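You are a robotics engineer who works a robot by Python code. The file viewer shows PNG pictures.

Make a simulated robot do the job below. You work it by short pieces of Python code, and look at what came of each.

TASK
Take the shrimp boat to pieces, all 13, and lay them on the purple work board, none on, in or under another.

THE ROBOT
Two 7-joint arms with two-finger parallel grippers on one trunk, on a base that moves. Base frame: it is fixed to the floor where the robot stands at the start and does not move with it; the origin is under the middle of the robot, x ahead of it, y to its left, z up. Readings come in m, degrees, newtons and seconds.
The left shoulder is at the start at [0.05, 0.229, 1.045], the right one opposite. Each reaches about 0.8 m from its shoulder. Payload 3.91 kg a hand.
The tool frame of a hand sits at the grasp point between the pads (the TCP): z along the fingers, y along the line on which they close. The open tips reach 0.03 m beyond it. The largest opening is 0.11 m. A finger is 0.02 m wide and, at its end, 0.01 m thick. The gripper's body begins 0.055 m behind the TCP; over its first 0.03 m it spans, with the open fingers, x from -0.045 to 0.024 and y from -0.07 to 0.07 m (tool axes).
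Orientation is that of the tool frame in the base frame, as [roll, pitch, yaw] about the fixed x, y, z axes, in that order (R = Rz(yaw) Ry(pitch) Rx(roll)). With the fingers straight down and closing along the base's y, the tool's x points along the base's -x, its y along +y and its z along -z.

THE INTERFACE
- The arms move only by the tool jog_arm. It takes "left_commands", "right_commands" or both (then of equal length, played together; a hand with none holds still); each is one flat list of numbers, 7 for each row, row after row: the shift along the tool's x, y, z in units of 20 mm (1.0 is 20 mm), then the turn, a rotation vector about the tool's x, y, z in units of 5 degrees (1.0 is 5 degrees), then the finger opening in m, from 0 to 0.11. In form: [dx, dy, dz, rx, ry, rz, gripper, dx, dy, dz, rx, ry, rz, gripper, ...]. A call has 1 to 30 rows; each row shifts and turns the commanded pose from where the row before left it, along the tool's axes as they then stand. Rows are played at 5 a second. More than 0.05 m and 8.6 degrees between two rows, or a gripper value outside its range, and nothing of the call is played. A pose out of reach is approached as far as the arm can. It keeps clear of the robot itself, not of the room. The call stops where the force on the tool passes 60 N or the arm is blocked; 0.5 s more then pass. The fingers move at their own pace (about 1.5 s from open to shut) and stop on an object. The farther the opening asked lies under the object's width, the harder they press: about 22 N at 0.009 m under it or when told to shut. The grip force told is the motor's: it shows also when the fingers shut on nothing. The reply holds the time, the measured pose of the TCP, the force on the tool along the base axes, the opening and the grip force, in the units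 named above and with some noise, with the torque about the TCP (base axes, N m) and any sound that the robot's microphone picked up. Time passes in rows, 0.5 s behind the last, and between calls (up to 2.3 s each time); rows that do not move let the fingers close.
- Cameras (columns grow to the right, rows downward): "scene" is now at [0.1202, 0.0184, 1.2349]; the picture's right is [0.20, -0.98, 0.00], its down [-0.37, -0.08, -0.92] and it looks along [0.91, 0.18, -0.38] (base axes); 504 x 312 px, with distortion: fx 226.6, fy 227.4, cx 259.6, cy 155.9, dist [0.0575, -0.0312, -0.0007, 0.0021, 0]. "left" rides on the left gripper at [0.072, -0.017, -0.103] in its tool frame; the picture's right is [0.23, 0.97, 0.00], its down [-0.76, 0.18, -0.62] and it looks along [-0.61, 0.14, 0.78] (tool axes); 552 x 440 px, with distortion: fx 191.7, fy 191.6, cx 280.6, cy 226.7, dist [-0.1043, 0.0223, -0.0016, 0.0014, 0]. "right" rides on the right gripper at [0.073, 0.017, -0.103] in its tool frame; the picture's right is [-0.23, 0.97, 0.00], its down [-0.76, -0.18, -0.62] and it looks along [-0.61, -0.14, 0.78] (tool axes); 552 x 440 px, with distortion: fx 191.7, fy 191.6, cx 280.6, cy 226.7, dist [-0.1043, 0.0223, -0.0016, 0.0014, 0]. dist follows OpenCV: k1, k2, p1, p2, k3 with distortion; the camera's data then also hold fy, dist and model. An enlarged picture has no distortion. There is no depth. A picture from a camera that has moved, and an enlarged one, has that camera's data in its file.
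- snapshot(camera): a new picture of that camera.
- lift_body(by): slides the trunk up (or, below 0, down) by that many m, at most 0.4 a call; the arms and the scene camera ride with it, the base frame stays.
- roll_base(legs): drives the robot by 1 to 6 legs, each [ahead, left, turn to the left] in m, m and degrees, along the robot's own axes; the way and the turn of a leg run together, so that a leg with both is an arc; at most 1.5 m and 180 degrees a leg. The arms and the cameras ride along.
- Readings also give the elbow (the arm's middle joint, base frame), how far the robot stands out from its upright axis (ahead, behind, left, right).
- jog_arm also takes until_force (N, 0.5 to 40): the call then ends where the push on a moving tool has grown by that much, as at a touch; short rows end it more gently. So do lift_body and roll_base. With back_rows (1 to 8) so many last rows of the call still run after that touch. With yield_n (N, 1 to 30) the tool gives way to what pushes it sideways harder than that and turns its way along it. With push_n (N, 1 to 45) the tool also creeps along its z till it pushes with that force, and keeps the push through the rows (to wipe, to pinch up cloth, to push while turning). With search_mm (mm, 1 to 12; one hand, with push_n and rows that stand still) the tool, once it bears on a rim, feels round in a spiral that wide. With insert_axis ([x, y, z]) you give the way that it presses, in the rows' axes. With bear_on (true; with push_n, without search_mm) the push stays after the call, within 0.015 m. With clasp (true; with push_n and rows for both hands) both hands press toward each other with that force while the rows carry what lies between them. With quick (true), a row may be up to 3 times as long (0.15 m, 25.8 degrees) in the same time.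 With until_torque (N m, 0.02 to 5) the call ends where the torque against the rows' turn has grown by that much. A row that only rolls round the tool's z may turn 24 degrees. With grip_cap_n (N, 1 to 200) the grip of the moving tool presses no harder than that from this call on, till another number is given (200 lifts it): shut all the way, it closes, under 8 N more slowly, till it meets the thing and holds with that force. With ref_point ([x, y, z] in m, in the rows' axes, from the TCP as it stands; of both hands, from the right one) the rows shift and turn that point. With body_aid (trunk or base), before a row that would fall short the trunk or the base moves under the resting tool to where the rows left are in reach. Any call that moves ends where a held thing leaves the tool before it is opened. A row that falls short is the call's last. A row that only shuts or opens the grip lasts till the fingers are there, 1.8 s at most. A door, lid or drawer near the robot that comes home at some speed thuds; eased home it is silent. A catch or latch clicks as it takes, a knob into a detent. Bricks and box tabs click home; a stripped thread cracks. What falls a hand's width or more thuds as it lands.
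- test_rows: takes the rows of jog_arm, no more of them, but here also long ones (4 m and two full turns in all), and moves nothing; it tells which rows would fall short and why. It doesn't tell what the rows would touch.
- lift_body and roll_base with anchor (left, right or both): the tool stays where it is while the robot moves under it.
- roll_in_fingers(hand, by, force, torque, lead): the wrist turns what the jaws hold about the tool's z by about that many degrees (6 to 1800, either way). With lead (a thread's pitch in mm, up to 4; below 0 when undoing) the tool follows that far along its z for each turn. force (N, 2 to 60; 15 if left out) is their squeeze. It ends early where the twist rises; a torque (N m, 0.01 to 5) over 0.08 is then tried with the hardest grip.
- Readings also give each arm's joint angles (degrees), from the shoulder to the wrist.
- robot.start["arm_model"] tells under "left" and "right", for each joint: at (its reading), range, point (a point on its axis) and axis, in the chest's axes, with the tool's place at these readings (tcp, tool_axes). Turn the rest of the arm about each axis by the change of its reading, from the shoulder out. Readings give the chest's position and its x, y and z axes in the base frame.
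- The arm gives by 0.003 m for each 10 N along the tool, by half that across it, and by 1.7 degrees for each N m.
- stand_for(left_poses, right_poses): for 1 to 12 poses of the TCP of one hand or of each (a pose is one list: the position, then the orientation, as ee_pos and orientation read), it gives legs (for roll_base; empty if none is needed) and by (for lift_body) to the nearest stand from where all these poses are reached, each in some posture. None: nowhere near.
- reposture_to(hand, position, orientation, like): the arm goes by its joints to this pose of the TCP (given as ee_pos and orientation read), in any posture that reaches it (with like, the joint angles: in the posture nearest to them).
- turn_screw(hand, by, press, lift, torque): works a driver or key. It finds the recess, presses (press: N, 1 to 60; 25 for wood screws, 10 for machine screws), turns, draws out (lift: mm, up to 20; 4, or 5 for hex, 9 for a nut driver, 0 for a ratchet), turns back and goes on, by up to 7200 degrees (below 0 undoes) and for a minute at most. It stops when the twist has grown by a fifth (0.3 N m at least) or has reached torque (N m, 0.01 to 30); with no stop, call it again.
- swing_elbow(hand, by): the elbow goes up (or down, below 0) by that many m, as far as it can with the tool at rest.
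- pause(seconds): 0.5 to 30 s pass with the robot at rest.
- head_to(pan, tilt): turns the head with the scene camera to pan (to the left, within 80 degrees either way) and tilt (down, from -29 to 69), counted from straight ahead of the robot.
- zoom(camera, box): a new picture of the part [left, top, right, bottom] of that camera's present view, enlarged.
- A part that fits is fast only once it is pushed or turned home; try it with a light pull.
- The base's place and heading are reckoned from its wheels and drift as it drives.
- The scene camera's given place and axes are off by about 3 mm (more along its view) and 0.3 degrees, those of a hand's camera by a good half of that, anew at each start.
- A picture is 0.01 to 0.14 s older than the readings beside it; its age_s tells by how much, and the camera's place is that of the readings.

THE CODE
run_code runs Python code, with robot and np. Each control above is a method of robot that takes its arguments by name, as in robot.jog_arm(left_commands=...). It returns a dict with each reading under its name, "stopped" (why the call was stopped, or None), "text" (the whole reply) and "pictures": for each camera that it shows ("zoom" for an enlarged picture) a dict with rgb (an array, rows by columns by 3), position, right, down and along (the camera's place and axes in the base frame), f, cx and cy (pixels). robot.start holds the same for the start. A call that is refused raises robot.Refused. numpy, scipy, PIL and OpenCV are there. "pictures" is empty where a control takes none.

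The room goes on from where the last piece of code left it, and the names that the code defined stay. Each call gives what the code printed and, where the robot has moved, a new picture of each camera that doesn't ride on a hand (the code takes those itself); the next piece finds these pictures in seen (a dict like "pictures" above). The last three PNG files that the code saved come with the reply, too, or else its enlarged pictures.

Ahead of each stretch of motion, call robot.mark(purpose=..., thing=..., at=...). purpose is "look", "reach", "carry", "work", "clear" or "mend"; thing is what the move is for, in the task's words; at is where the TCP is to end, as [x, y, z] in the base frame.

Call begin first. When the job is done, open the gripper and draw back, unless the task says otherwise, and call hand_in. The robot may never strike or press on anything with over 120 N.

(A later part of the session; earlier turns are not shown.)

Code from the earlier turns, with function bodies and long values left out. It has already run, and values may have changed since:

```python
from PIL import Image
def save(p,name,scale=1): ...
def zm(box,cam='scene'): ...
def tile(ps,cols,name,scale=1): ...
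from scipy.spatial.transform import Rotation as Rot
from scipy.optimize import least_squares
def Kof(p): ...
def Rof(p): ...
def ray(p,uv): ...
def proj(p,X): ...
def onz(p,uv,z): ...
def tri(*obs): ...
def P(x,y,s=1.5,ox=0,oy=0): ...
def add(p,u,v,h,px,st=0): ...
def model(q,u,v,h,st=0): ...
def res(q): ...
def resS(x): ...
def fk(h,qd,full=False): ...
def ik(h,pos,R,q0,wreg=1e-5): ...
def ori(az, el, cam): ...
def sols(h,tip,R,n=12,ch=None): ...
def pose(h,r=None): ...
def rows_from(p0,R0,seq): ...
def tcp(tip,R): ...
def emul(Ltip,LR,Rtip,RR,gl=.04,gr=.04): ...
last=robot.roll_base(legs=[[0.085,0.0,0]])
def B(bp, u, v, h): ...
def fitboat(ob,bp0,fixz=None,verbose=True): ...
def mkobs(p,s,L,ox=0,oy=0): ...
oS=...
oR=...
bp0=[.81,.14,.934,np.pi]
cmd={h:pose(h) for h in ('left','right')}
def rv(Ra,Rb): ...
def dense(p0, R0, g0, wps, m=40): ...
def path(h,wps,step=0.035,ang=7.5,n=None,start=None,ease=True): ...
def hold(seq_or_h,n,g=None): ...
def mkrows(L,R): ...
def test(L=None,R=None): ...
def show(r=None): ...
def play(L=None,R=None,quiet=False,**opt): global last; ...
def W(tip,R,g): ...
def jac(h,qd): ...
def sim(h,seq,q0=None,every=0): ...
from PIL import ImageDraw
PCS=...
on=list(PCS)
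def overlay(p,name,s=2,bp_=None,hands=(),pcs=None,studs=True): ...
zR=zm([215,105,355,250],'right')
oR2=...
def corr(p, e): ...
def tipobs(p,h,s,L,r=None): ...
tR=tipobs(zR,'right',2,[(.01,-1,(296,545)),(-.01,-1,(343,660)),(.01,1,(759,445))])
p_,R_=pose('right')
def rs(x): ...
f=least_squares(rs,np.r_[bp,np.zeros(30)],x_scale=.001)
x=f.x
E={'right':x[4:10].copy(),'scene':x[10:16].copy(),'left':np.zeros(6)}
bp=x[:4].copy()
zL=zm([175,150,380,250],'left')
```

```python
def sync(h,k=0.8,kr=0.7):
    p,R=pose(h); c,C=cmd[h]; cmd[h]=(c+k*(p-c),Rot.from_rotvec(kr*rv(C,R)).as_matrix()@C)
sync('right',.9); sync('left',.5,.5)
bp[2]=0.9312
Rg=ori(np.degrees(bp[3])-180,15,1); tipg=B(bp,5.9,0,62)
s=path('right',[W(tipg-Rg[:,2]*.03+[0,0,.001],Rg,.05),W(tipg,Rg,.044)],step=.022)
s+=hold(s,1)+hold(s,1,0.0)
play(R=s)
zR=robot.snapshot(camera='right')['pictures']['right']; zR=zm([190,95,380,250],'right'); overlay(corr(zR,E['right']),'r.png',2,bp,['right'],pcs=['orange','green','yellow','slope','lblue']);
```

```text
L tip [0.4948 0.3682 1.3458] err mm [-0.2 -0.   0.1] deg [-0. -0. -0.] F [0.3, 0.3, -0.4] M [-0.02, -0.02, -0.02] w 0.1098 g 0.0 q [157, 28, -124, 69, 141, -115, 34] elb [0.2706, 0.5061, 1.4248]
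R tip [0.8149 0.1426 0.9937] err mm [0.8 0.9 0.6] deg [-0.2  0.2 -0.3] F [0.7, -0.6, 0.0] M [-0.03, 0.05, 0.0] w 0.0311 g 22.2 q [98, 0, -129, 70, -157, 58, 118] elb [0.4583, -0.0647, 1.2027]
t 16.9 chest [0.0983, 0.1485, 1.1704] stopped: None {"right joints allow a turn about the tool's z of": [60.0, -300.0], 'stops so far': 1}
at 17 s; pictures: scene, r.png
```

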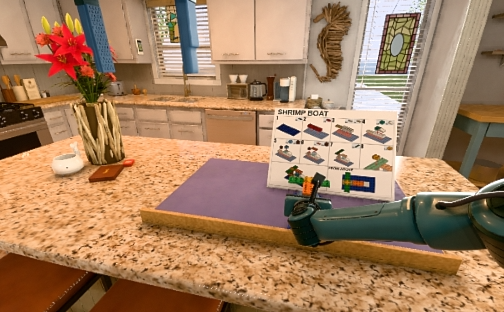

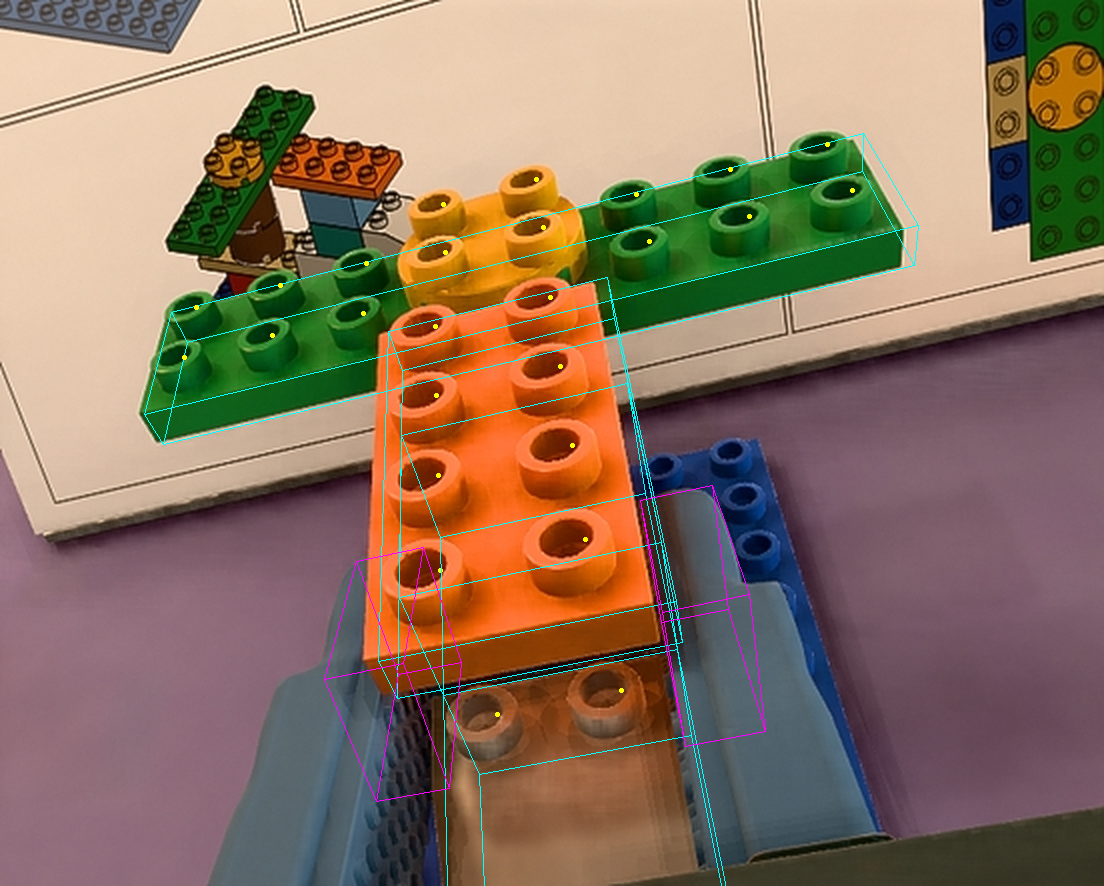

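```python
sync('right',.5,.5)
XB=0.606; YB=0.15; AZ=-1.3
Rh=ori(90+AZ,15,1); t0=cmd['right'][0]+cmd['right'][1][:,2]*.03
zc=t0[2]+.052
sR=path('right',[W(t0+[-.002,0,.03],cmd['right'][1],0),W([.785,.143,zc],ori(6,15,1),0),W([.68,.147,zc+.002],ori(55,15,1),0),W([XB+.003,YB,zc-.003],Rh,0),W([XB,YB,t0[2]+.002],Rh,0)],step=.028,ang=6.5)
RLr=ori(-90+AZ,78,-1)
sL=path('left',[W([.57,.27,1.2],ori(-60,82,-1),.08),W([XB,YB+.026,1.078],RLr,.05)],n=len(sR))
print(len(sR),len(sL),test(sL,sR))
for k in range(len(sR)):
    pr_,Rr_,_=sR[k]; pl_,Rl_,_=sL[k]; tr=pr_+Rr_[:,2]*.03; az=np.arctan2(Rr_[1,2],Rr_[0,2])
    b=np.array([tr[0],tr[1],tr[2]-.062,az+np.pi]); cs=np.array([B(b,u,v,0) for u in(0,12) for v in(-3,3)])
    print(k,'under z %.3f'%b[2],'x range %.3f %.3f'%(cs[:,0].min(),cs[:,0].max()),'Ltip',(pl_+Rl_[:,2]*.03).round(3))
```

```text
19 19 right hand would fall short: row 5, 6, 7, 8, 9, 10, 11, 12, 13, 14, 15, 16, 17, 18 (row 5: joint 5 at its end (1 is at the shoulder); short by 0.012 m and 6.0 degrees; another posture of the arm reaches the last pose; with body_aid the robot looks for a place from which the rows are in reach)
0 under z 0.948 x range 0.717 0.911 Ltip [0.5   0.363 1.338]
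1 under z 0.972 x range 0.708 0.903 Ltip [0.508 0.355 1.325]
2 under z 0.984 x range 0.682 0.884 Ltip [0.516 0.347 1.312]
3 under z 0.984 x range 0.666 0.875 Ltip [0.523 0.338 1.298]
4 under z 0.985 x range 0.651 0.864 Ltip [0.53  0.33  1.285]
5 under z 0.985 x range 0.636 0.851 Ltip [0.537 0.321 1.272]
6 under z 0.985 x range 0.623 0.837 Ltip [0.544 0.312 1.259]
7 under z 0.985 x range 0.611 0.821 Ltip [0.55  0.303 1.246]
8 under z 0.985 x range 0.600 0.804 Ltip [0.556 0.294 1.233]
9 under z 0.985 x range 0.591 0.786 Ltip [0.562 0.284 1.22 ]
10 under z 0.985 x range 0.583 0.767 Ltip [0.567 0.275 1.207]
11 under z 0.985 x range 0.574 0.745 Ltip [0.574 0.263 1.19 ]
12 under z 0.985 x range 0.565 0.721 Ltip [0.581 0.248 1.17 ]
13 under z 0.984 x range 0.559 0.698 Ltip [0.587 0.233 1.151]
14 under z 0.982 x range 0.556 0.676 Ltip [0.593 0.218 1.131]
15 under z 0.980 x range 0.558 0.659 Ltip [0.598 0.203 1.111]
16 under z 0.957 x range 0.556 0.657 Ltip [0.602 0.189 1.095]
17 under z 0.940 x range 0.556 0.656 Ltip [0.605 0.18  1.083]
18 under z 0.933 x range 0.556 0.656 Ltip [0.606 0.176 1.078]
at 17 s; pictures: scene
```

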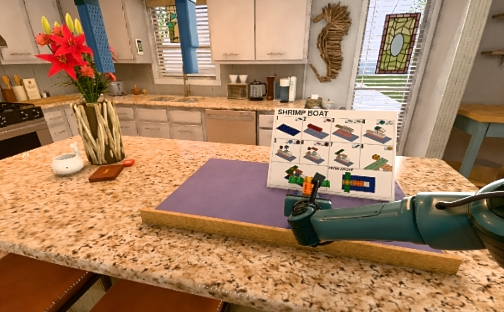

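```python
def family(h,p,R,ch=None):
    ch=np.array(last['chest position']) if ch is None else ch; out=[]
    for j3 in (-140,-120,-100,-80,-60,-40,-20):
        def f(x):
            qq=np.r_[x[:2],j3,x[2:]]; c,M=fk(h,qq); return np.r_[(c+ch-p)*10,rv(R,M)]
        s=least_squares(f,[90,20,70,-60,60,0],x_scale=30); qq=np.r_[s.x[:2],j3,s.x[2:]]
        if s.cost>1e-5: continue
        if qq[5]<0: qq[4]+=180; qq[5]*=-1; qq[6]+=180
        qq[[4,6]]=(qq[[4,6]]+180)%360-180
        out.append((qq,fk(h,qq,True)[2][3]+ch))
    return out
for k in (0,5,9,12,15,18):
    print('row',k)
    for qq,e in family('right',*sR[k][:2]): print('   ',qq.round(0),e.round(2))
```

```text
row 0
    [ 107.   -5. -140.   72. -149.   54.  127.] [ 0.45 -0.04  1.24]
    [  96.    4. -120.   72. -160.   60.  111.] [ 0.46 -0.09  1.19]
    [  84.    9. -100.   72. -172.   63.   96.] [ 0.46 -0.11  1.13]
    [ 71.   9. -80.  72. 177.  64.  82.] [ 0.44 -0.11  1.07]
    [ 58.   4. -60.  72. 165.  62.  67.] [ 0.42 -0.09  1.02]
    [ 48.  -5. -40.  72. 154.  57.  51.] [ 0.39 -0.04  0.97]
    [ 40. -18. -20.  72. 143.  49.  35.] [0.35 0.02 0.96]
row 5
    [ 117.   13. -140.   98.  178.   41.  139.] [ 0.43 -0.14  1.3 ]
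    [ 104.   24. -120.   98. -176.   41.  112.] [ 0.43 -0.19  1.23]
    [  88.   29. -100.   98. -172.   42.   89.] [ 0.43 -0.22  1.16]
    [  73.   29.  -80.   98. -169.   45.   69.] [ 0.42 -0.22  1.09]
    [  58.   24.  -60.   98. -168.   48.   49.] [ 0.4  -0.19  1.02]
    [  44.   13.  -40.   98. -168.   51.   26.] [ 0.37 -0.14  0.96]
    [  33.   -5.  -20.   98. -170.   56.   -0.] [ 0.33 -0.05  0.92]
row 9
    [ 117.   27. -140.  102.  125.   24.  169.] [ 0.41 -0.21  1.29]
    [ 103.   36. -120.  102.  147.   13.  133.] [ 0.4  -0.25  1.22]
    [  88.   41. -100.  102. -158.   11.   67.] [ 0.4  -0.27  1.16]
    [  73.   41.  -80.  102. -130.   18.   28.] [ 0.39 -0.27  1.1 ]
    [  58.   36.  -60.  102. -123.   29.    9.] [ 0.37 -0.25  1.04]
    [  45.   27.  -40.  102. -123.   42.   -5.] [ 0.36 -0.21  0.98]
    [  34.   10.  -20.  102. -129.   58.  -21.] [ 0.34 -0.13  0.93]
row 12
    [ 116.   31. -140.   98.   67.   28. -145.] [ 0.4  -0.23  1.28]
    [ 103.   40. -120.   98.   32.   16. -120.] [ 0.39 -0.27  1.22]
    [  88.   44. -100.   98.  -21.   15.  -76.] [ 0.39 -0.28  1.16]
    [ 74.  44. -80.  98. -56.  22. -48.] [ 0.38 -0.28  1.11]
    [ 59.  40. -60.  98. -75.  33. -38.] [ 0.37 -0.27  1.05]
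    [ 46.  31. -40.  98. -89.  47. -35.] [ 0.36 -0.23  0.99]
    [  36.   15.  -20.   98. -104.   65.  -37.] [ 0.34 -0.16  0.94]
row 15
    [ 113.   29. -140.   89.   40.   45. -125.] [ 0.41 -0.22  1.27]
    [ 101.   37. -120.   89.   14.   39. -108.] [ 0.4  -0.25  1.21]
    [  88.   41. -100.   89.  -11.   39.  -90.] [ 0.39 -0.27  1.16]
    [ 74.  41. -80.  89. -33.  43. -75.] [ 0.39 -0.27  1.11]
    [ 61.  37. -60.  89. -52.  51. -63.] [ 0.38 -0.25  1.05]
    [ 49.  29. -40.  89. -70.  63. -55.] [ 0.37 -0.22  1.  ]
    [ 40.  15. -20.  89. -87.  79. -52.] [ 0.36 -0.16  0.95]
row 18
    [ 107.   28. -140.   87.   41.   45. -131.] [ 0.42 -0.22  1.24]
    [  95.   36. -120.   87.   15.   39. -114.] [ 0.41 -0.25  1.18]
    [  82.   40. -100.   87.  -11.   39.  -96.] [ 0.39 -0.27  1.13]
    [ 69.  40. -80.  87. -33.  43. -81.] [ 0.38 -0.27  1.08]
    [ 55.  36. -60.  87. -52.  50. -69.] [ 0.37 -0.25  1.03]
    [ 44.  28. -40.  87. -70.  62. -62.] [ 0.35 -0.22  0.98]
    [ 36.  15. -20.  87. -88.  78. -58.] [ 0.34 -0.15  0.94]
at 17 s; pictures: none, as the robot has not moved
```

```python
def carry(dz,pit,sy=0):
    zc=t0[2]+dz
    return path('right',[W(t0+[-.002,0,.03],cmd['right'][1],0),W([.785,.143+sy,zc-.015],ori(5,15+pit*.7,1),0),W([.69,.147+sy,zc],ori(50,15+pit,1),0),W([XB+.008,YB,t0[2]+.06],ori(87+AZ,15+pit*.3,1),0),W([XB,YB,t0[2]+.002],Rh,0)],step=.03,ang=7)
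for dz,pit in [(.08,0),(.08,8),(.1,8),(.12,0),(.1,14),(.13,10),(.15,15)]:
    s=carry(dz,pit); print(dz,pit,len(s),test(R=s)[:200])
```

```text
0.08 0 18 right hand would fall short: row 5, 6, 7, 8, 9, 10 (row 5: joint 5 at its end (1 is at the shoulder); short by 0.008 m and 4.0 degrees; another posture of the arm reaches the last pose; with body_aid 
0.08 8 18 every row is in reach
0.1 8 19 every row is in reach
0.12 0 19 every row is in reach
0.1 14 19 every row is in reach
0.13 10 20 every row is in reach
0.15 15 21 every row is in reach
at 17 s; pictures: scene
```

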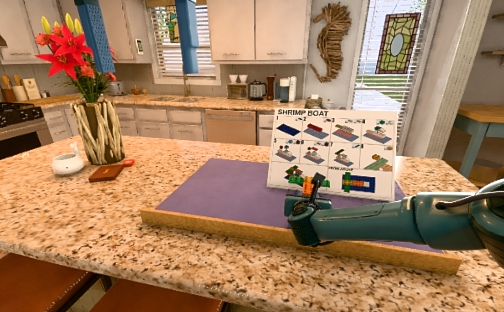

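```python
sR=carry(.10,8)
Rg_,pg_=cmd['right'][1].copy(),cmd['right'][0].copy()
bpts=np.array([B(bp,u,v,h) for n in on for u in PCS[n][:2] for v in PCS[n][2:4] for h in (PCS[n][4],PCS[n][5]+3.6)]); bloc=(bpts-pg_)@Rg_
sL=path('left',[W([.56,.28,1.23],ori(-55,82,-1),.085),W([XB,YB+.03,1.085],RLr,.052)],n=len(sR)+1)
mn=[]
for k in range(len(sR)):
    X=sR[k][0]+bloc@sR[k][1].T; tl=sL[k][0]+sL[k][1][:,2]*.03
    mn.append((k,round(tl[2]-X[:,2].max(),3),round(X[:,2].min(),3),round(X[:,0].max(),3)))
print(mn); T=test(sL,sR); print(T)
if T.startswith('every') and min(m[1] for m in mn)>.02:
    robot.mark(purpose='carry',thing='shrimp boat',at=tcp([XB,YB,.984],Rh).tolist())
    play(sL,sR)
```

```text
[(0, np.float64(0.298), np.float64(0.949), np.float64(0.909)), (1, np.float64(0.258), np.float64(0.974), np.float64(0.903)), (2, np.float64(0.221), np.float64(0.997), np.float64(0.891)), (3, np.float64(0.194), np.float64(1.009), np.float64(0.876)), (4, np.float64(0.179), np.float64(1.012), np.float64(0.867)), (5, np.float64(0.165), np.float64(1.015), np.float64(0.856)), (6, np.float64(0.151), np.float64(1.017), np.float64(0.842)), (7, np.float64(0.138), np.float64(1.018), np.float64(0.828)), (8, np.float64(0.126), np.float64(1.019), np.float64(0.812)), (9, np.float64(0.114), np.float64(1.019), np.float64(0.796)), (10, np.float64(0.104), np.float64(1.019), np.float64(0.778)), (11, np.float64(0.091), np.float64(1.016), np.float64(0.758)), (12, np.float64(0.081), np.float64(1.01), np.float64(0.736)), (13, np.float64(0.072), np.float64(1.002), np.float64(0.714)), (14, np.float64(0.064), np.float64(0.993), np.float64(0.695)), (15, np.float64(0.062), np.float64(0.978), np.float64(0.68)), (16, np.float64(0.067), np.float64(0.956), np.float64(0.675)), (17, np.float64(0.068), np.float64(0.94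), np.float64(0.673)), (18, np.float64(0.063), np.float64(0.933), np.float64(0.672))]
every row is in reach
L tip [0.6058 0.1803 1.0855] err mm [-0.3  0.2  0.6] deg [ 0.2 -0.2  0.2] F [-0.2, -1.3, 0.7] M [-0.01, -0.01, 0.0] w 0.0527 g 0.1 q [118, 19, -108, 78, 124, -78, -38] elb [0.4151, 0.4583, 1.3017]
R tip [0.6068 0.1486 0.9962] err mm [ 0.7 -1.4  0.8] deg [-0.1 -0.1 -0.3] F [-0.6, 0.2, -0.6] M [-0.06, -0.01, 0.02] w 0.0311 g 21.9 q [103, 32, -133, 88, -147, -42, 54] elb [0.4137, -0.2308, 1.2177]
t 21.4 chest [0.0984, 0.1485, 1.1699] stopped: None {"left joints allow a turn about the tool's z of": [140.0, -230.0], "right joints allow a turn about the tool's z of": [120.0, -230.0], 'stops so far': 1}
at 21 s; pictures: scene
```

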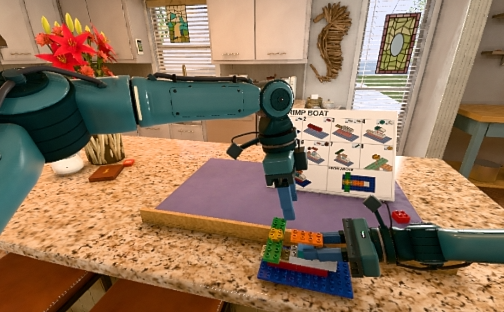

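```python
c,C=cmd['right']
s=[(c+[0,0,-d],C,0) for d in (.004,.007,.009,.0105,.012,.0135,.015,.0165)]
play(R=s,until_force=2.5)
zs=zm([250,195,390,305]); save(zs,'s.png',3)
zL=zm([170,90,400,260],'left'); save(zL,'l.png',2)
```

```text
L tip [0.6057 0.1806 1.0856] err mm [-0.4  0.5  0.7] deg [ 0.2 -0.2  0.3] F [0.3, -0.3, -0.5] M [0.0, 0.02, 0.01] w 0.0527 g 0.0 q [118, 19, -108, 78, 124, -78, -38] elb [0.4151, 0.4583, 1.3017]
R tip [0.6089 0.1494 0.982 ] err mm [0. 0. 0.] deg [0. 0. 0.] F [0.0, -0.4, 1.2] M [-0.08, 0.0, -0.04] w 0.0311 g 21.7 q [101, 31, -133, 86, -147, -42, 53] elb [0.414, -0.2287, 1.2127]
t 23.7 chest [0.0983, 0.1485, 1.1699] stopped: stopped in row 8 (right hand): the force on the tool changed by as much as was asked; the commanded pose now lies on the row's line, as far along as the tool got {"right joints allow a turn about the tool's z of": [130.0, -230.0], 'stops so far': 1, 'stopped in row 8 (right hand)': "the force on the tool changed by as much as was asked; the commanded pose now lies on the row's line, as far along as the tool got"}
at 24 s; pictures: scene, s.png, l.png
```

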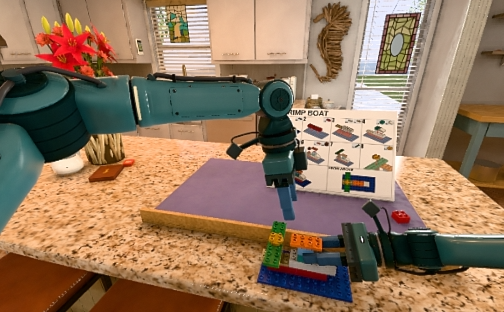

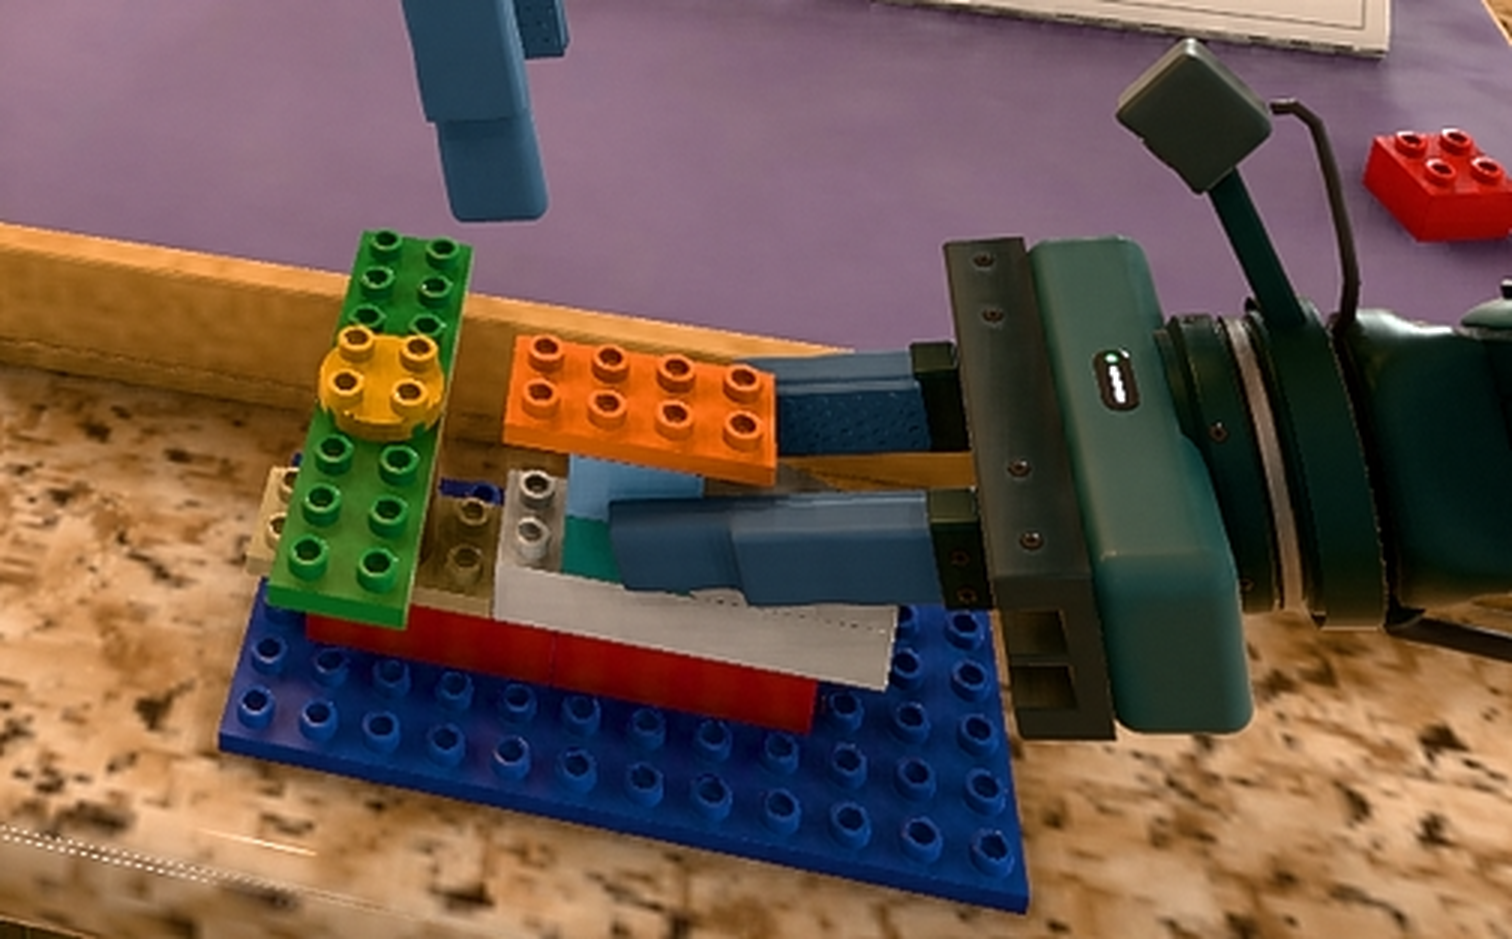

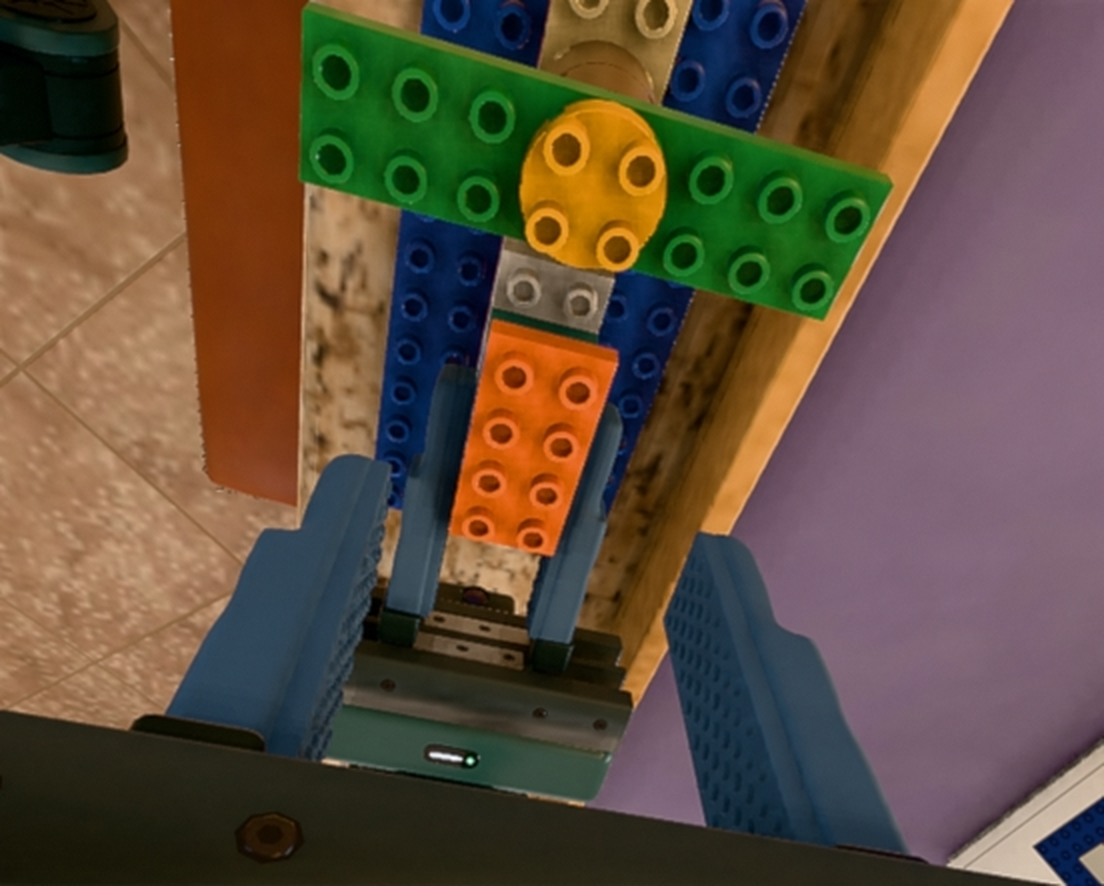

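```python
oS2=mkobs(zs,3,[(.5,2.5,10,(255,701)),(11.5,2.5,10,(991,845)),(5.5,2.5,10,(577,762)),(.5,1.5,10,(268,649)),(11.5,1.5,10,(984,785)),(11.5,-.5,10,(969,676)),(4.5,.5,93.2,(540,393)),(4.5,-.5,93.2,(546,347)),(7.5,.5,93.2,(743,425)),(7.5,-.5,93.2,(742,378)),(1.5,3.5,80.4,(308,551)),(2.5,3.5,80.4,(377,564)),(1.5,-3.5,80.4,(384,239)),(2.5,-3.5,80.4,(442,247)),(1.5,.5,86.8,(344,381)),(2.5,.5,86.8,(409,392)),(1.5,-.5,86.8,(355,336)),(4.5,.5,48.4,(533,530)),(12,3,0,(1027,915)),(0,3,0,(220,750)),(10,1,25.6,(886,691))])
oL=mkobs(zL,2,[(1.5,3.5,80.4,(336,71)),(2.5,3.5,80.4,(331,158)),(1.5,-3.5,80.4,(847,219)),(2.5,-3.5,80.4,(811,290)),(1.5,.5,86.8,(566,149)),(1.5,-.5,86.8,(640,173)),(2.5,.5,86.8,(547,231)),(2.5,-.5,86.8,(617,249)),(4.5,.5,93.2,(514,377)),(4.5,-.5,93.2,(577,392)),(7.5,.5,93.2,(479,528)),(7.5,-.5,93.2,(533,539)),(4.5,.5,48.4,(523,290)),(4.5,-.5,48.4,(580,303)),(4.5,2.5,10,(419,257)),(5.5,2.5,10,(412,307)),(4.5,-2.5,10,(661,321))])
b0=[.607,.15,.92,np.radians(-91.3)]
def cob(ob,cam): p2=corr(ob[0][0],E[cam]); return [(p2,)+o[1:] for o in ob]
fitboat(oS2,b0); bS=fitboat(cob(oS2,'scene'),b0); fitboat(oL,b0)
tL=tipobs(zL,'left',2,[(.009,-1,(391,463)),(.009,1,(700,532)),(-.009,1,(665,615))])
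pR,RR_=pose('right'); print('from grip',pR+RR_[:,2]*.03)
def rs2(x):
    b=x[:4]; e=x[4:10]; n_=x[10:16]; p2=corr(zL,e+n_)
    out=[(proj(p2,[B(b,u,v,h) for _,u,v,h,px in oL])-np.array([o[4] for o in oL])).ravel(),n_/np.array([.0005]*3+[.0015]*3),e/np.array([.002,.002,.003,.003,.003,.003])]
    out+=[(proj(corr(p,e),X)[0]-px)/2.0 for p,X,px in tL]
    out+=[(b[:3]-bS[:3])/.002]
    return np.concatenate(out)
f=least_squares(rs2,np.r_[b0,np.zeros(12)],x_scale=.001); x=f.x; print(x[:3],np.degrees(x[3]),x[4:10],x[10:],f.cost)
for p,X,px in tL: print(proj(corr(p,x[4:10]),X)[0]-px)
overlay(corr(zs,E['scene']),'s.png',3,bS,['left','right'],studs=False);
```

```text
[0.6096 0.1462 0.9219] -91.39 res max 1.2 rms 0.38
[0.6102 0.1467 0.9182] -91.51 res max 1.1 rms 0.35
[0.6099 0.1441 0.9197] -90.93 res max 22.5 rms 7.09
from grip [0.6089 0.1494 0.982 ]
[0.6079 0.1481 0.9157] -91.21238860298254 [-0.0037  0.0053  0.0039 -0.0421 -0.0071 -0.0065] [ 0.0001  0.0002 -0.     -0.0107 -0.0022 -0.0017] 618.3537998278518
[0.5596 0.7547]
[-1.8291 -1.0944]
[-0.6989  1.1183]
at 24 s; pictures: s.png
```

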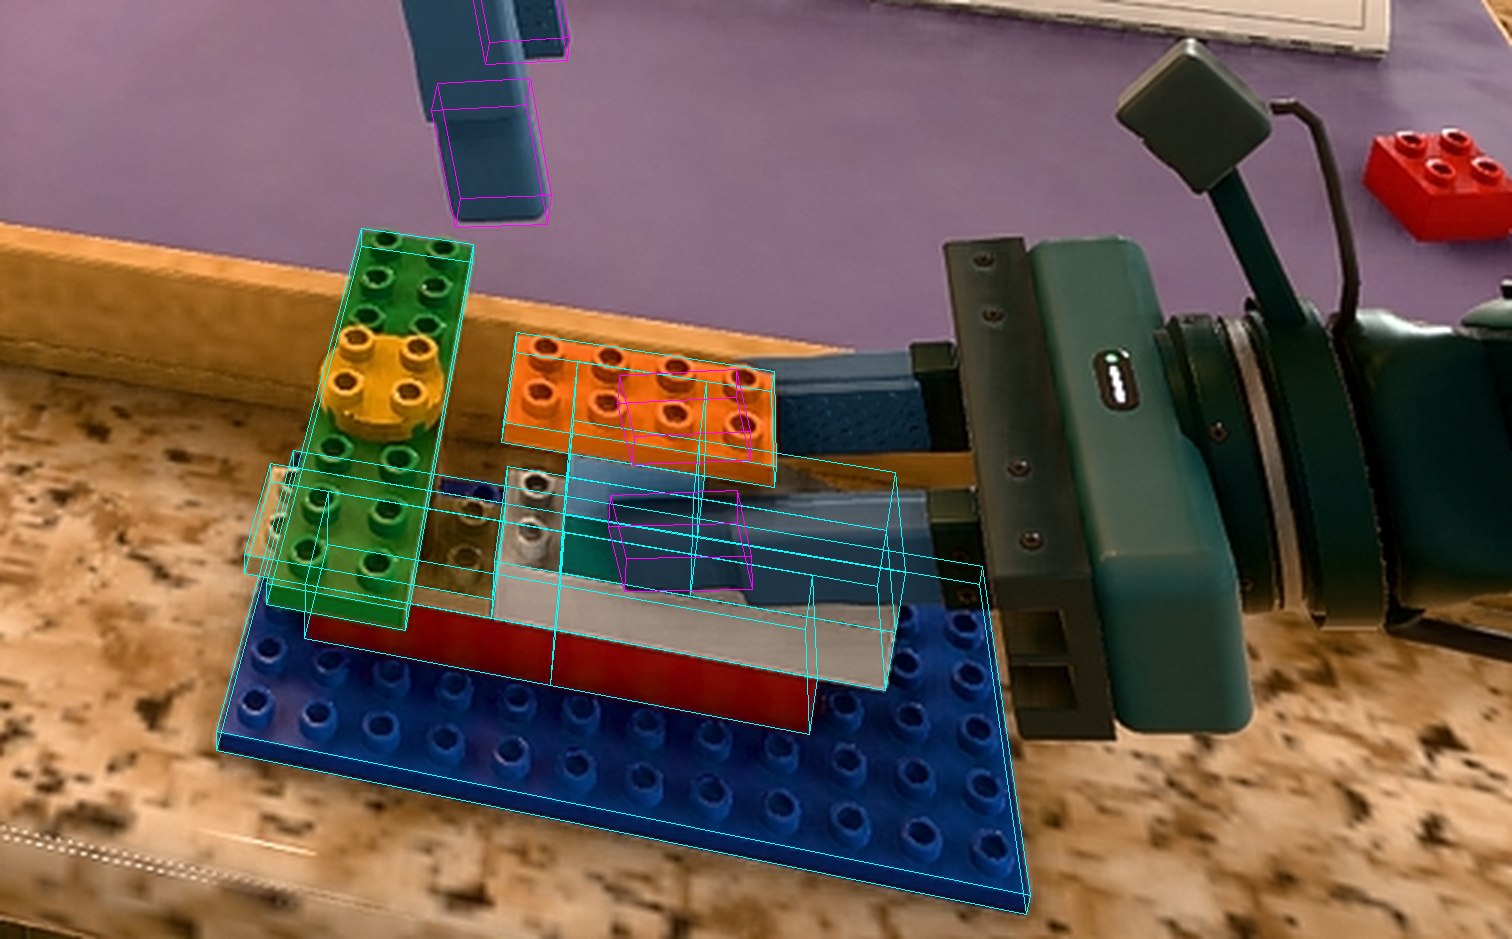

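```python
b1=fitboat(oL[:14],b0)
for i in (14,15,16):
    p,u,v,h,px=oL[i]; us=np.arange(.5,12); d=[np.linalg.norm(proj(p,B(b1,uu,v,h))[0]-px) for uu in us]; oL[i]=(p,us[np.argmin(d)],v,h,px); print(oL[i][1:3],min(d))
fitboat(oL,b0)
f=least_squares(rs2,np.r_[b0,np.zeros(12)],x_scale=.001); x=f.x; print(x[:3],np.degrees(x[3]),x[4:10],x[10:],f.cost)
for p,X,px in tL: print(proj(corr(p,x[4:10]),X)[0]-px)
E['left']=x[4:10].copy(); bL=x[:4].copy()
```

```text
[0.6095 0.1454 0.9189] -91.52 res max 1.2 rms 0.43
(np.float64(5.5), 2.5) 0.7775822890856362
(np.float64(6.5), 2.5) 0.21508304518522856
(np.float64(5.5), -2.5) 0.36583498794805536
[0.6095 0.1454 0.9189] -91.53 res max 1.2 rms 0.42
[0.6074 0.1441 0.9178] -91.50910786707823 [-0.0024 -0.0007  0.0015  0.0013  0.0008  0.0005] [ 0.0002 -0.     -0.0001  0.0003 -0.0003 -0.    ] 6.680150036818191
[1.1726 1.0039]
[-2.0993 -0.9334]
[-1.1682 -0.1131]
at 24 s; pictures: none, as the robot has not moved
```

```python
bp=np.array([0.6083,0.1455,0.9185,np.radians(-91.5)]); AZ=-1.5
sync('left',.7,.7)
RLr=ori(-90+AZ,78,-1); tg=B(bp,5.3,0,84.3)
robot.mark(purpose='reach',thing='orange plate',at=tcp(tg,RLr).tolist())
s=path('left',[W(tg-RLr[:,2]*.025,RLr,.046),W(tg,RLr,.044)],step=.022)
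play(L=s)
def look(box=[270,205,350,275],hands=('left','right'),name='s.png'):
    global zs
    zs=zm(box); a=np.array(Image.fromarray(zs['rgb']).resize((1008,626),Image.LANCZOS)); b=overlay(corr(zs,E['scene']),name,2,bp,hands,studs=False); tile([a,b],1,name)
look()
```

```text
L tip [0.6077 0.158  1.0052] err mm [-1.   1.4  2.4] deg [-0.2 -0.1  0. ] F [-0.7, 0.0, -0.4] M [-0.02, -0.01, 0.01] w 0.0447 g 0.0 q [110, 16, -111, 79, 119, -69, -36] elb [0.4352, 0.4474, 1.265]
R tip [0.6089 0.1494 0.982 ] err mm [0. 0. 0.] deg [0. 0. 0.] F [0.9, 0.5, 0.1] M [-0.07, -0.06, -0.03] w 0.0311 g 22.1 q [101, 31, -133, 86, -147, -42, 53] elb [0.414, -0.2287, 1.2127]
t 25.3 chest [0.0984, 0.1485, 1.1703] stopped: None {"left joints allow a turn about the tool's z of": [140.0, -230.0], 'stops so far': 1}
at 25 s; pictures: scene, s.png
```

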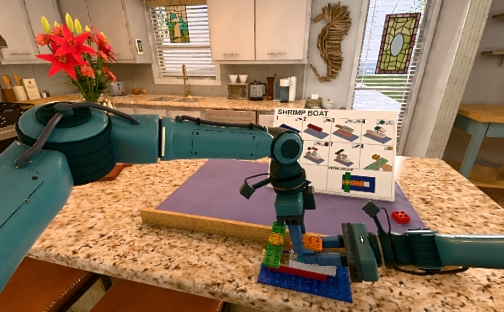

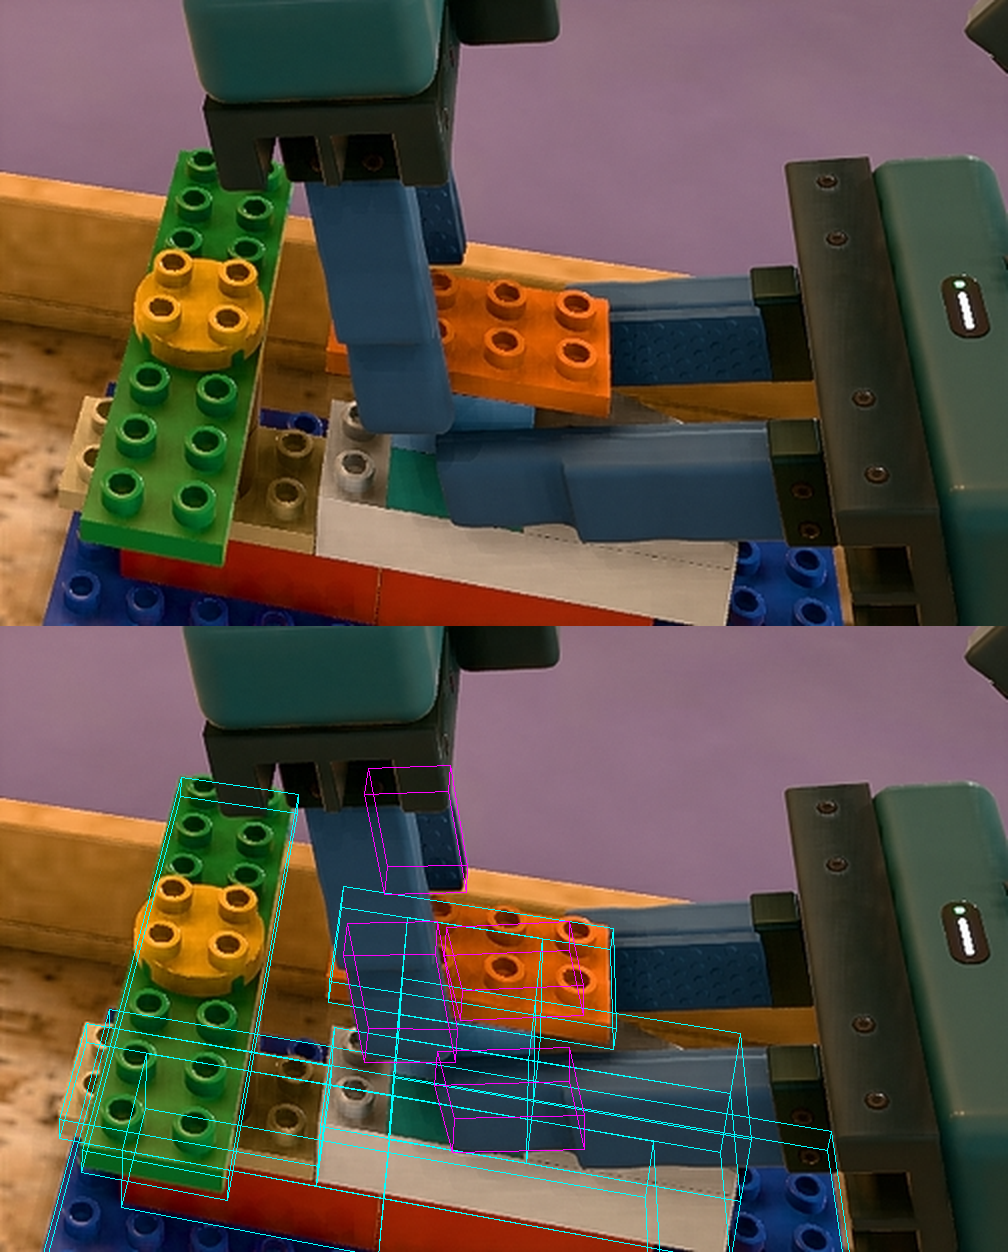

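```python
sync('left',.8,.5)
s=[W(tg,RLr,.040),W(tg,RLr,0.0)]; s+=hold(s,1)
play(L=s)
look()
def tipof(h): p,R=pose(h); return p+R[:,2]*.03
print(tipof('left')-tg)
```

```text
L tip [0.6076 0.1556 1.003 ] err mm [-1.  -1.1  0.3] deg [ 0.1  0.1 -0. ] F [-2.0, -0.5, 3.4] M [0.09, 0.11, 0.04] w 0.031 g 22.0 q [110, 16, -111, 79, 119, -70, -36] elb [0.4357, 0.4445, 1.2642]
R tip [0.6076 0.1504 0.9821] err mm [-1.3  1.   0.1] deg [0. 0. 0.] F [1.0, -1.5, 0.2] M [-0.24, 0.0, -0.17] w 0.0311 g 22.3 q [101, 31, -133, 86, -147, -43, 53] elb [0.4196, -0.2305, 1.2117]
t 26.2 chest [0.098, 0.1484, 1.1703] stopped: None {"left joints allow a turn about the tool's z of": [140.0, -230.0], 'stops so far': 1}
[-0.001  -0.0011  0.0002]
at 26 s; pictures: scene, s.png
```

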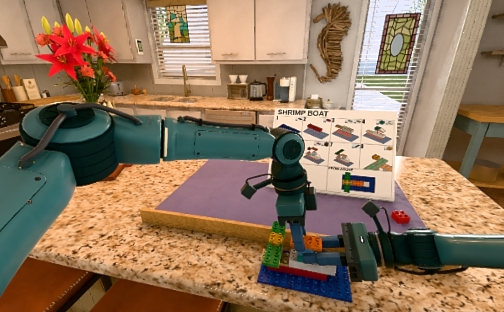

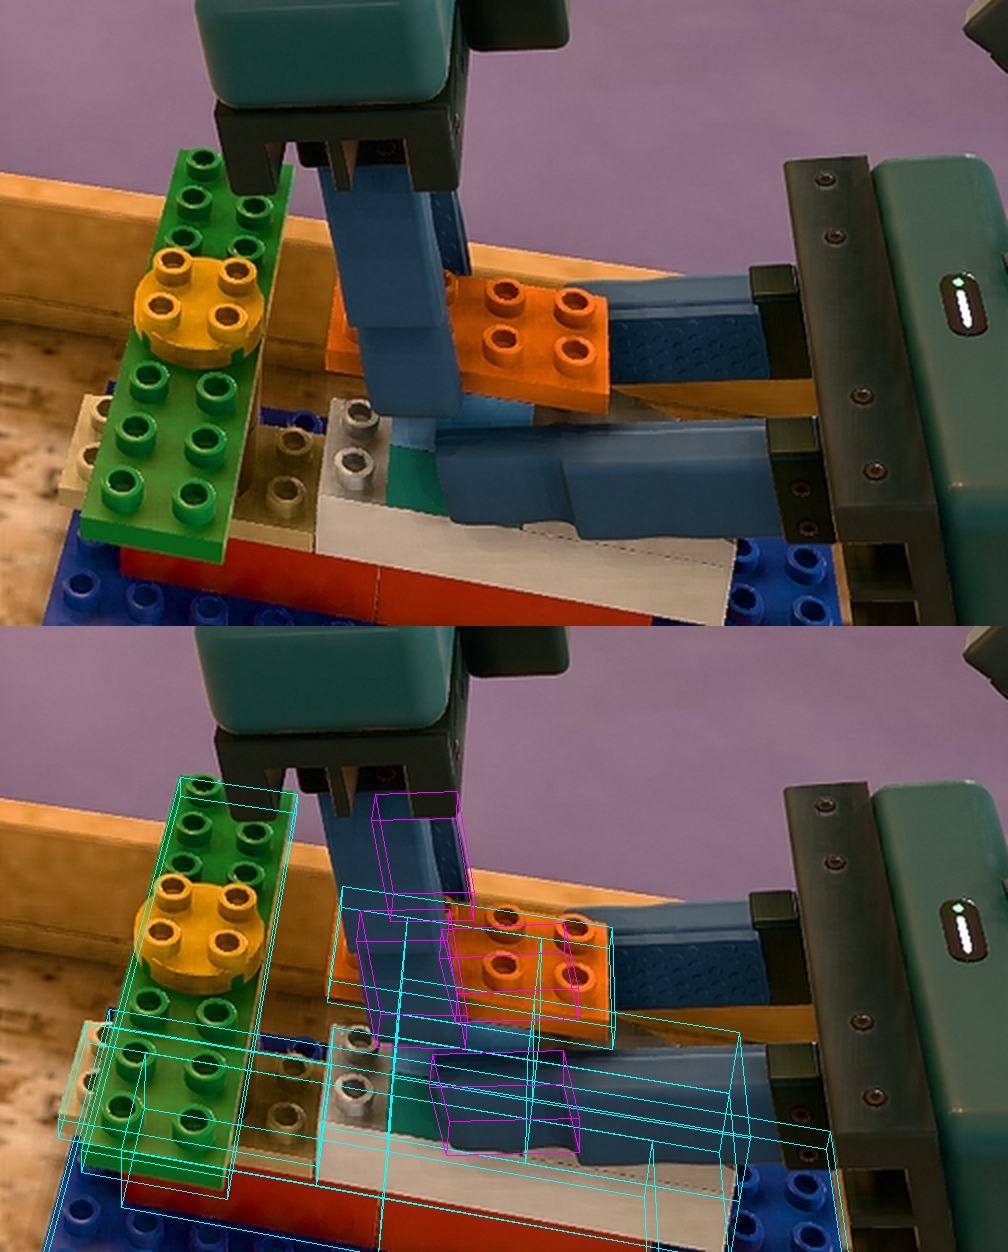

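```python
c,C=cmd['left']
robot.mark(purpose='work',thing='orange plate',at=(c+[0,0,.018]).tolist())
s=[(c+[0,0,d],C,0) for d in (.002,.004,.006,.008,.010,.013,.018)]
play(L=s,until_force=16); print(last['text'][-400:])
look()
```

```text
L tip [0.6104 0.1561 1.0128] err mm [0. 0. 0.] deg [0. 0. 0.] F [-3.3, 1.7, -2.6] M [0.06, 0.1, -0.09] w 0.031 g 22.3 q [111, 15, -111, 78, 121, -71, -36] elb [0.4364, 0.4409, 1.2726]
R tip [0.6107 0.1502 0.9912] err mm [1.8 0.6 8.3] deg [1.9 0.  0.1] F [3.4, -2.1, 1.6] M [0.06, 0.04, -0.08] w 0.0311 g 22.5 q [101, 32, -132, 86, -147, -44, 53] elb [0.4172, -0.2316, 1.2081]
t 28.5 chest [0.0985, 0.1496, 1.1692] stopped: stopped in row 7 (left hand): the force on the tool changed by as much as was asked; the commanded pose now lies on the row's line, as far along as the tool got {"left joints allow a turn about the tool's z of": [140.0, -230.0], 'heard': 'pop, pop', 'stops so far': 1, 'stopped in row 7 (left hand)': "the force on the tool changed by as much as was asked; the commanded pose now lies on the row's line, as far along as the tool got"}
.1486, -0.0]
stands out: [0.57, 0.295, 0.361, 0.454]
chest position: [0.0985, 0.1496, 1.1692]
chest axes: [[1.0, 0.0002, -0.0001], [-0.0002, 1.0, -0.0001], [0.0001, 0.0001, 1.0]]
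head pan, tilt: [11.4, 22.4]
heard: pop, pop
stops so far: 1
stopped in row 7 (left hand): the force on the tool changed by as much as was asked; the commanded pose now lies on the row's line, as far along as the tool got
at 29 s; pictures: scene, s.png
```

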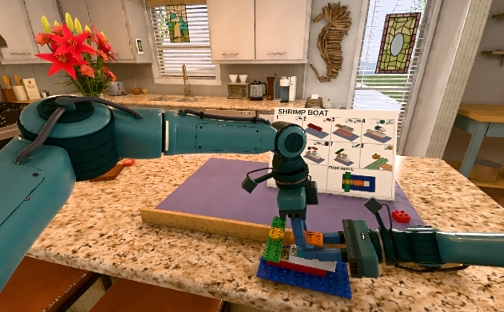

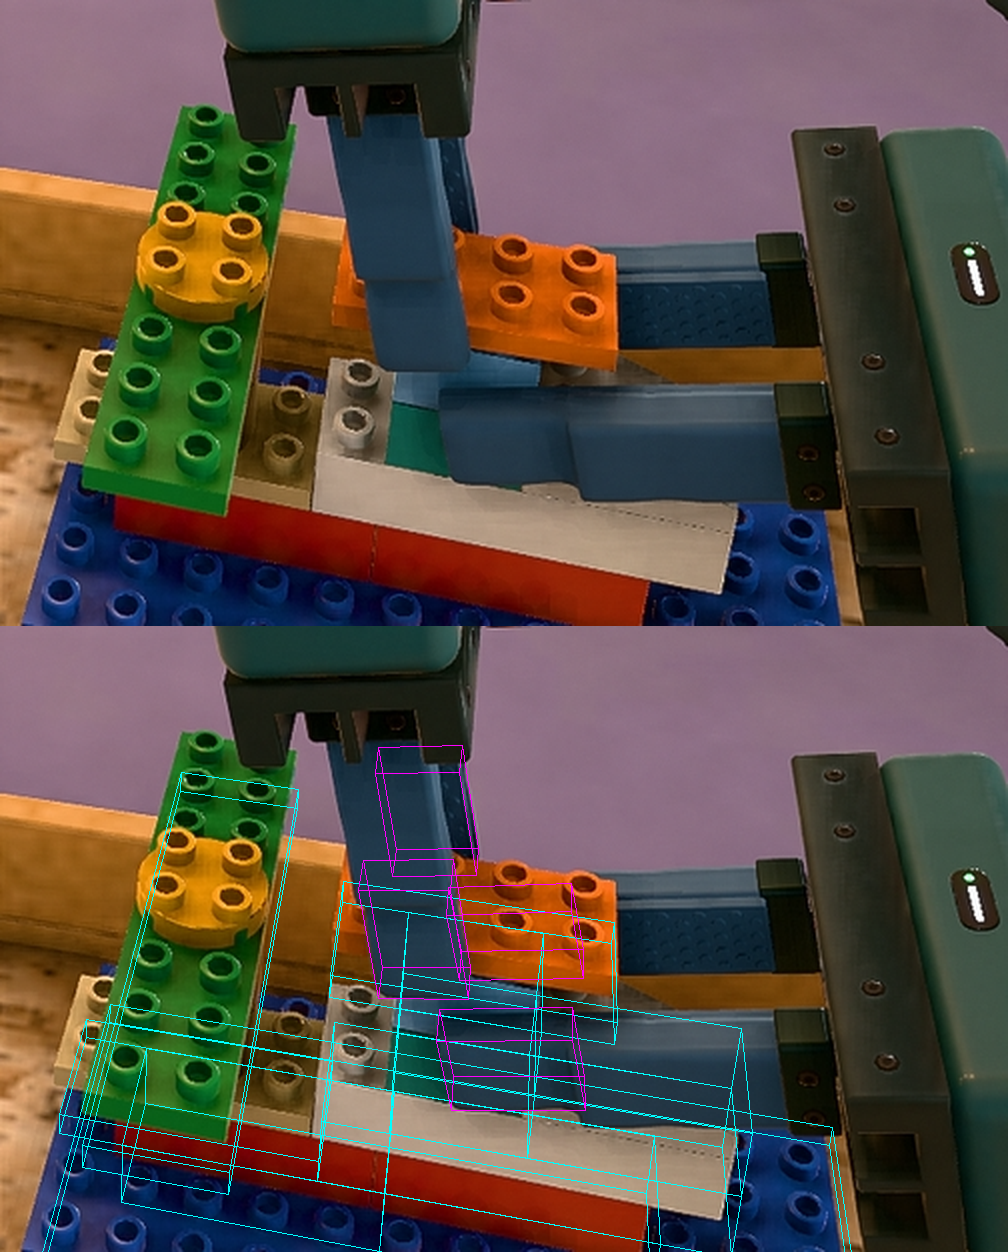

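```python
a=zm([285,222,335,272]); b=zm([215,130,335,230],'left'); c_=zm([215,110,345,250],'right')
save(a,'s.png',3); tile([b,c_],2,'h.png',1.5)
```

```text
at 29 s; pictures: s.png, h.png
```

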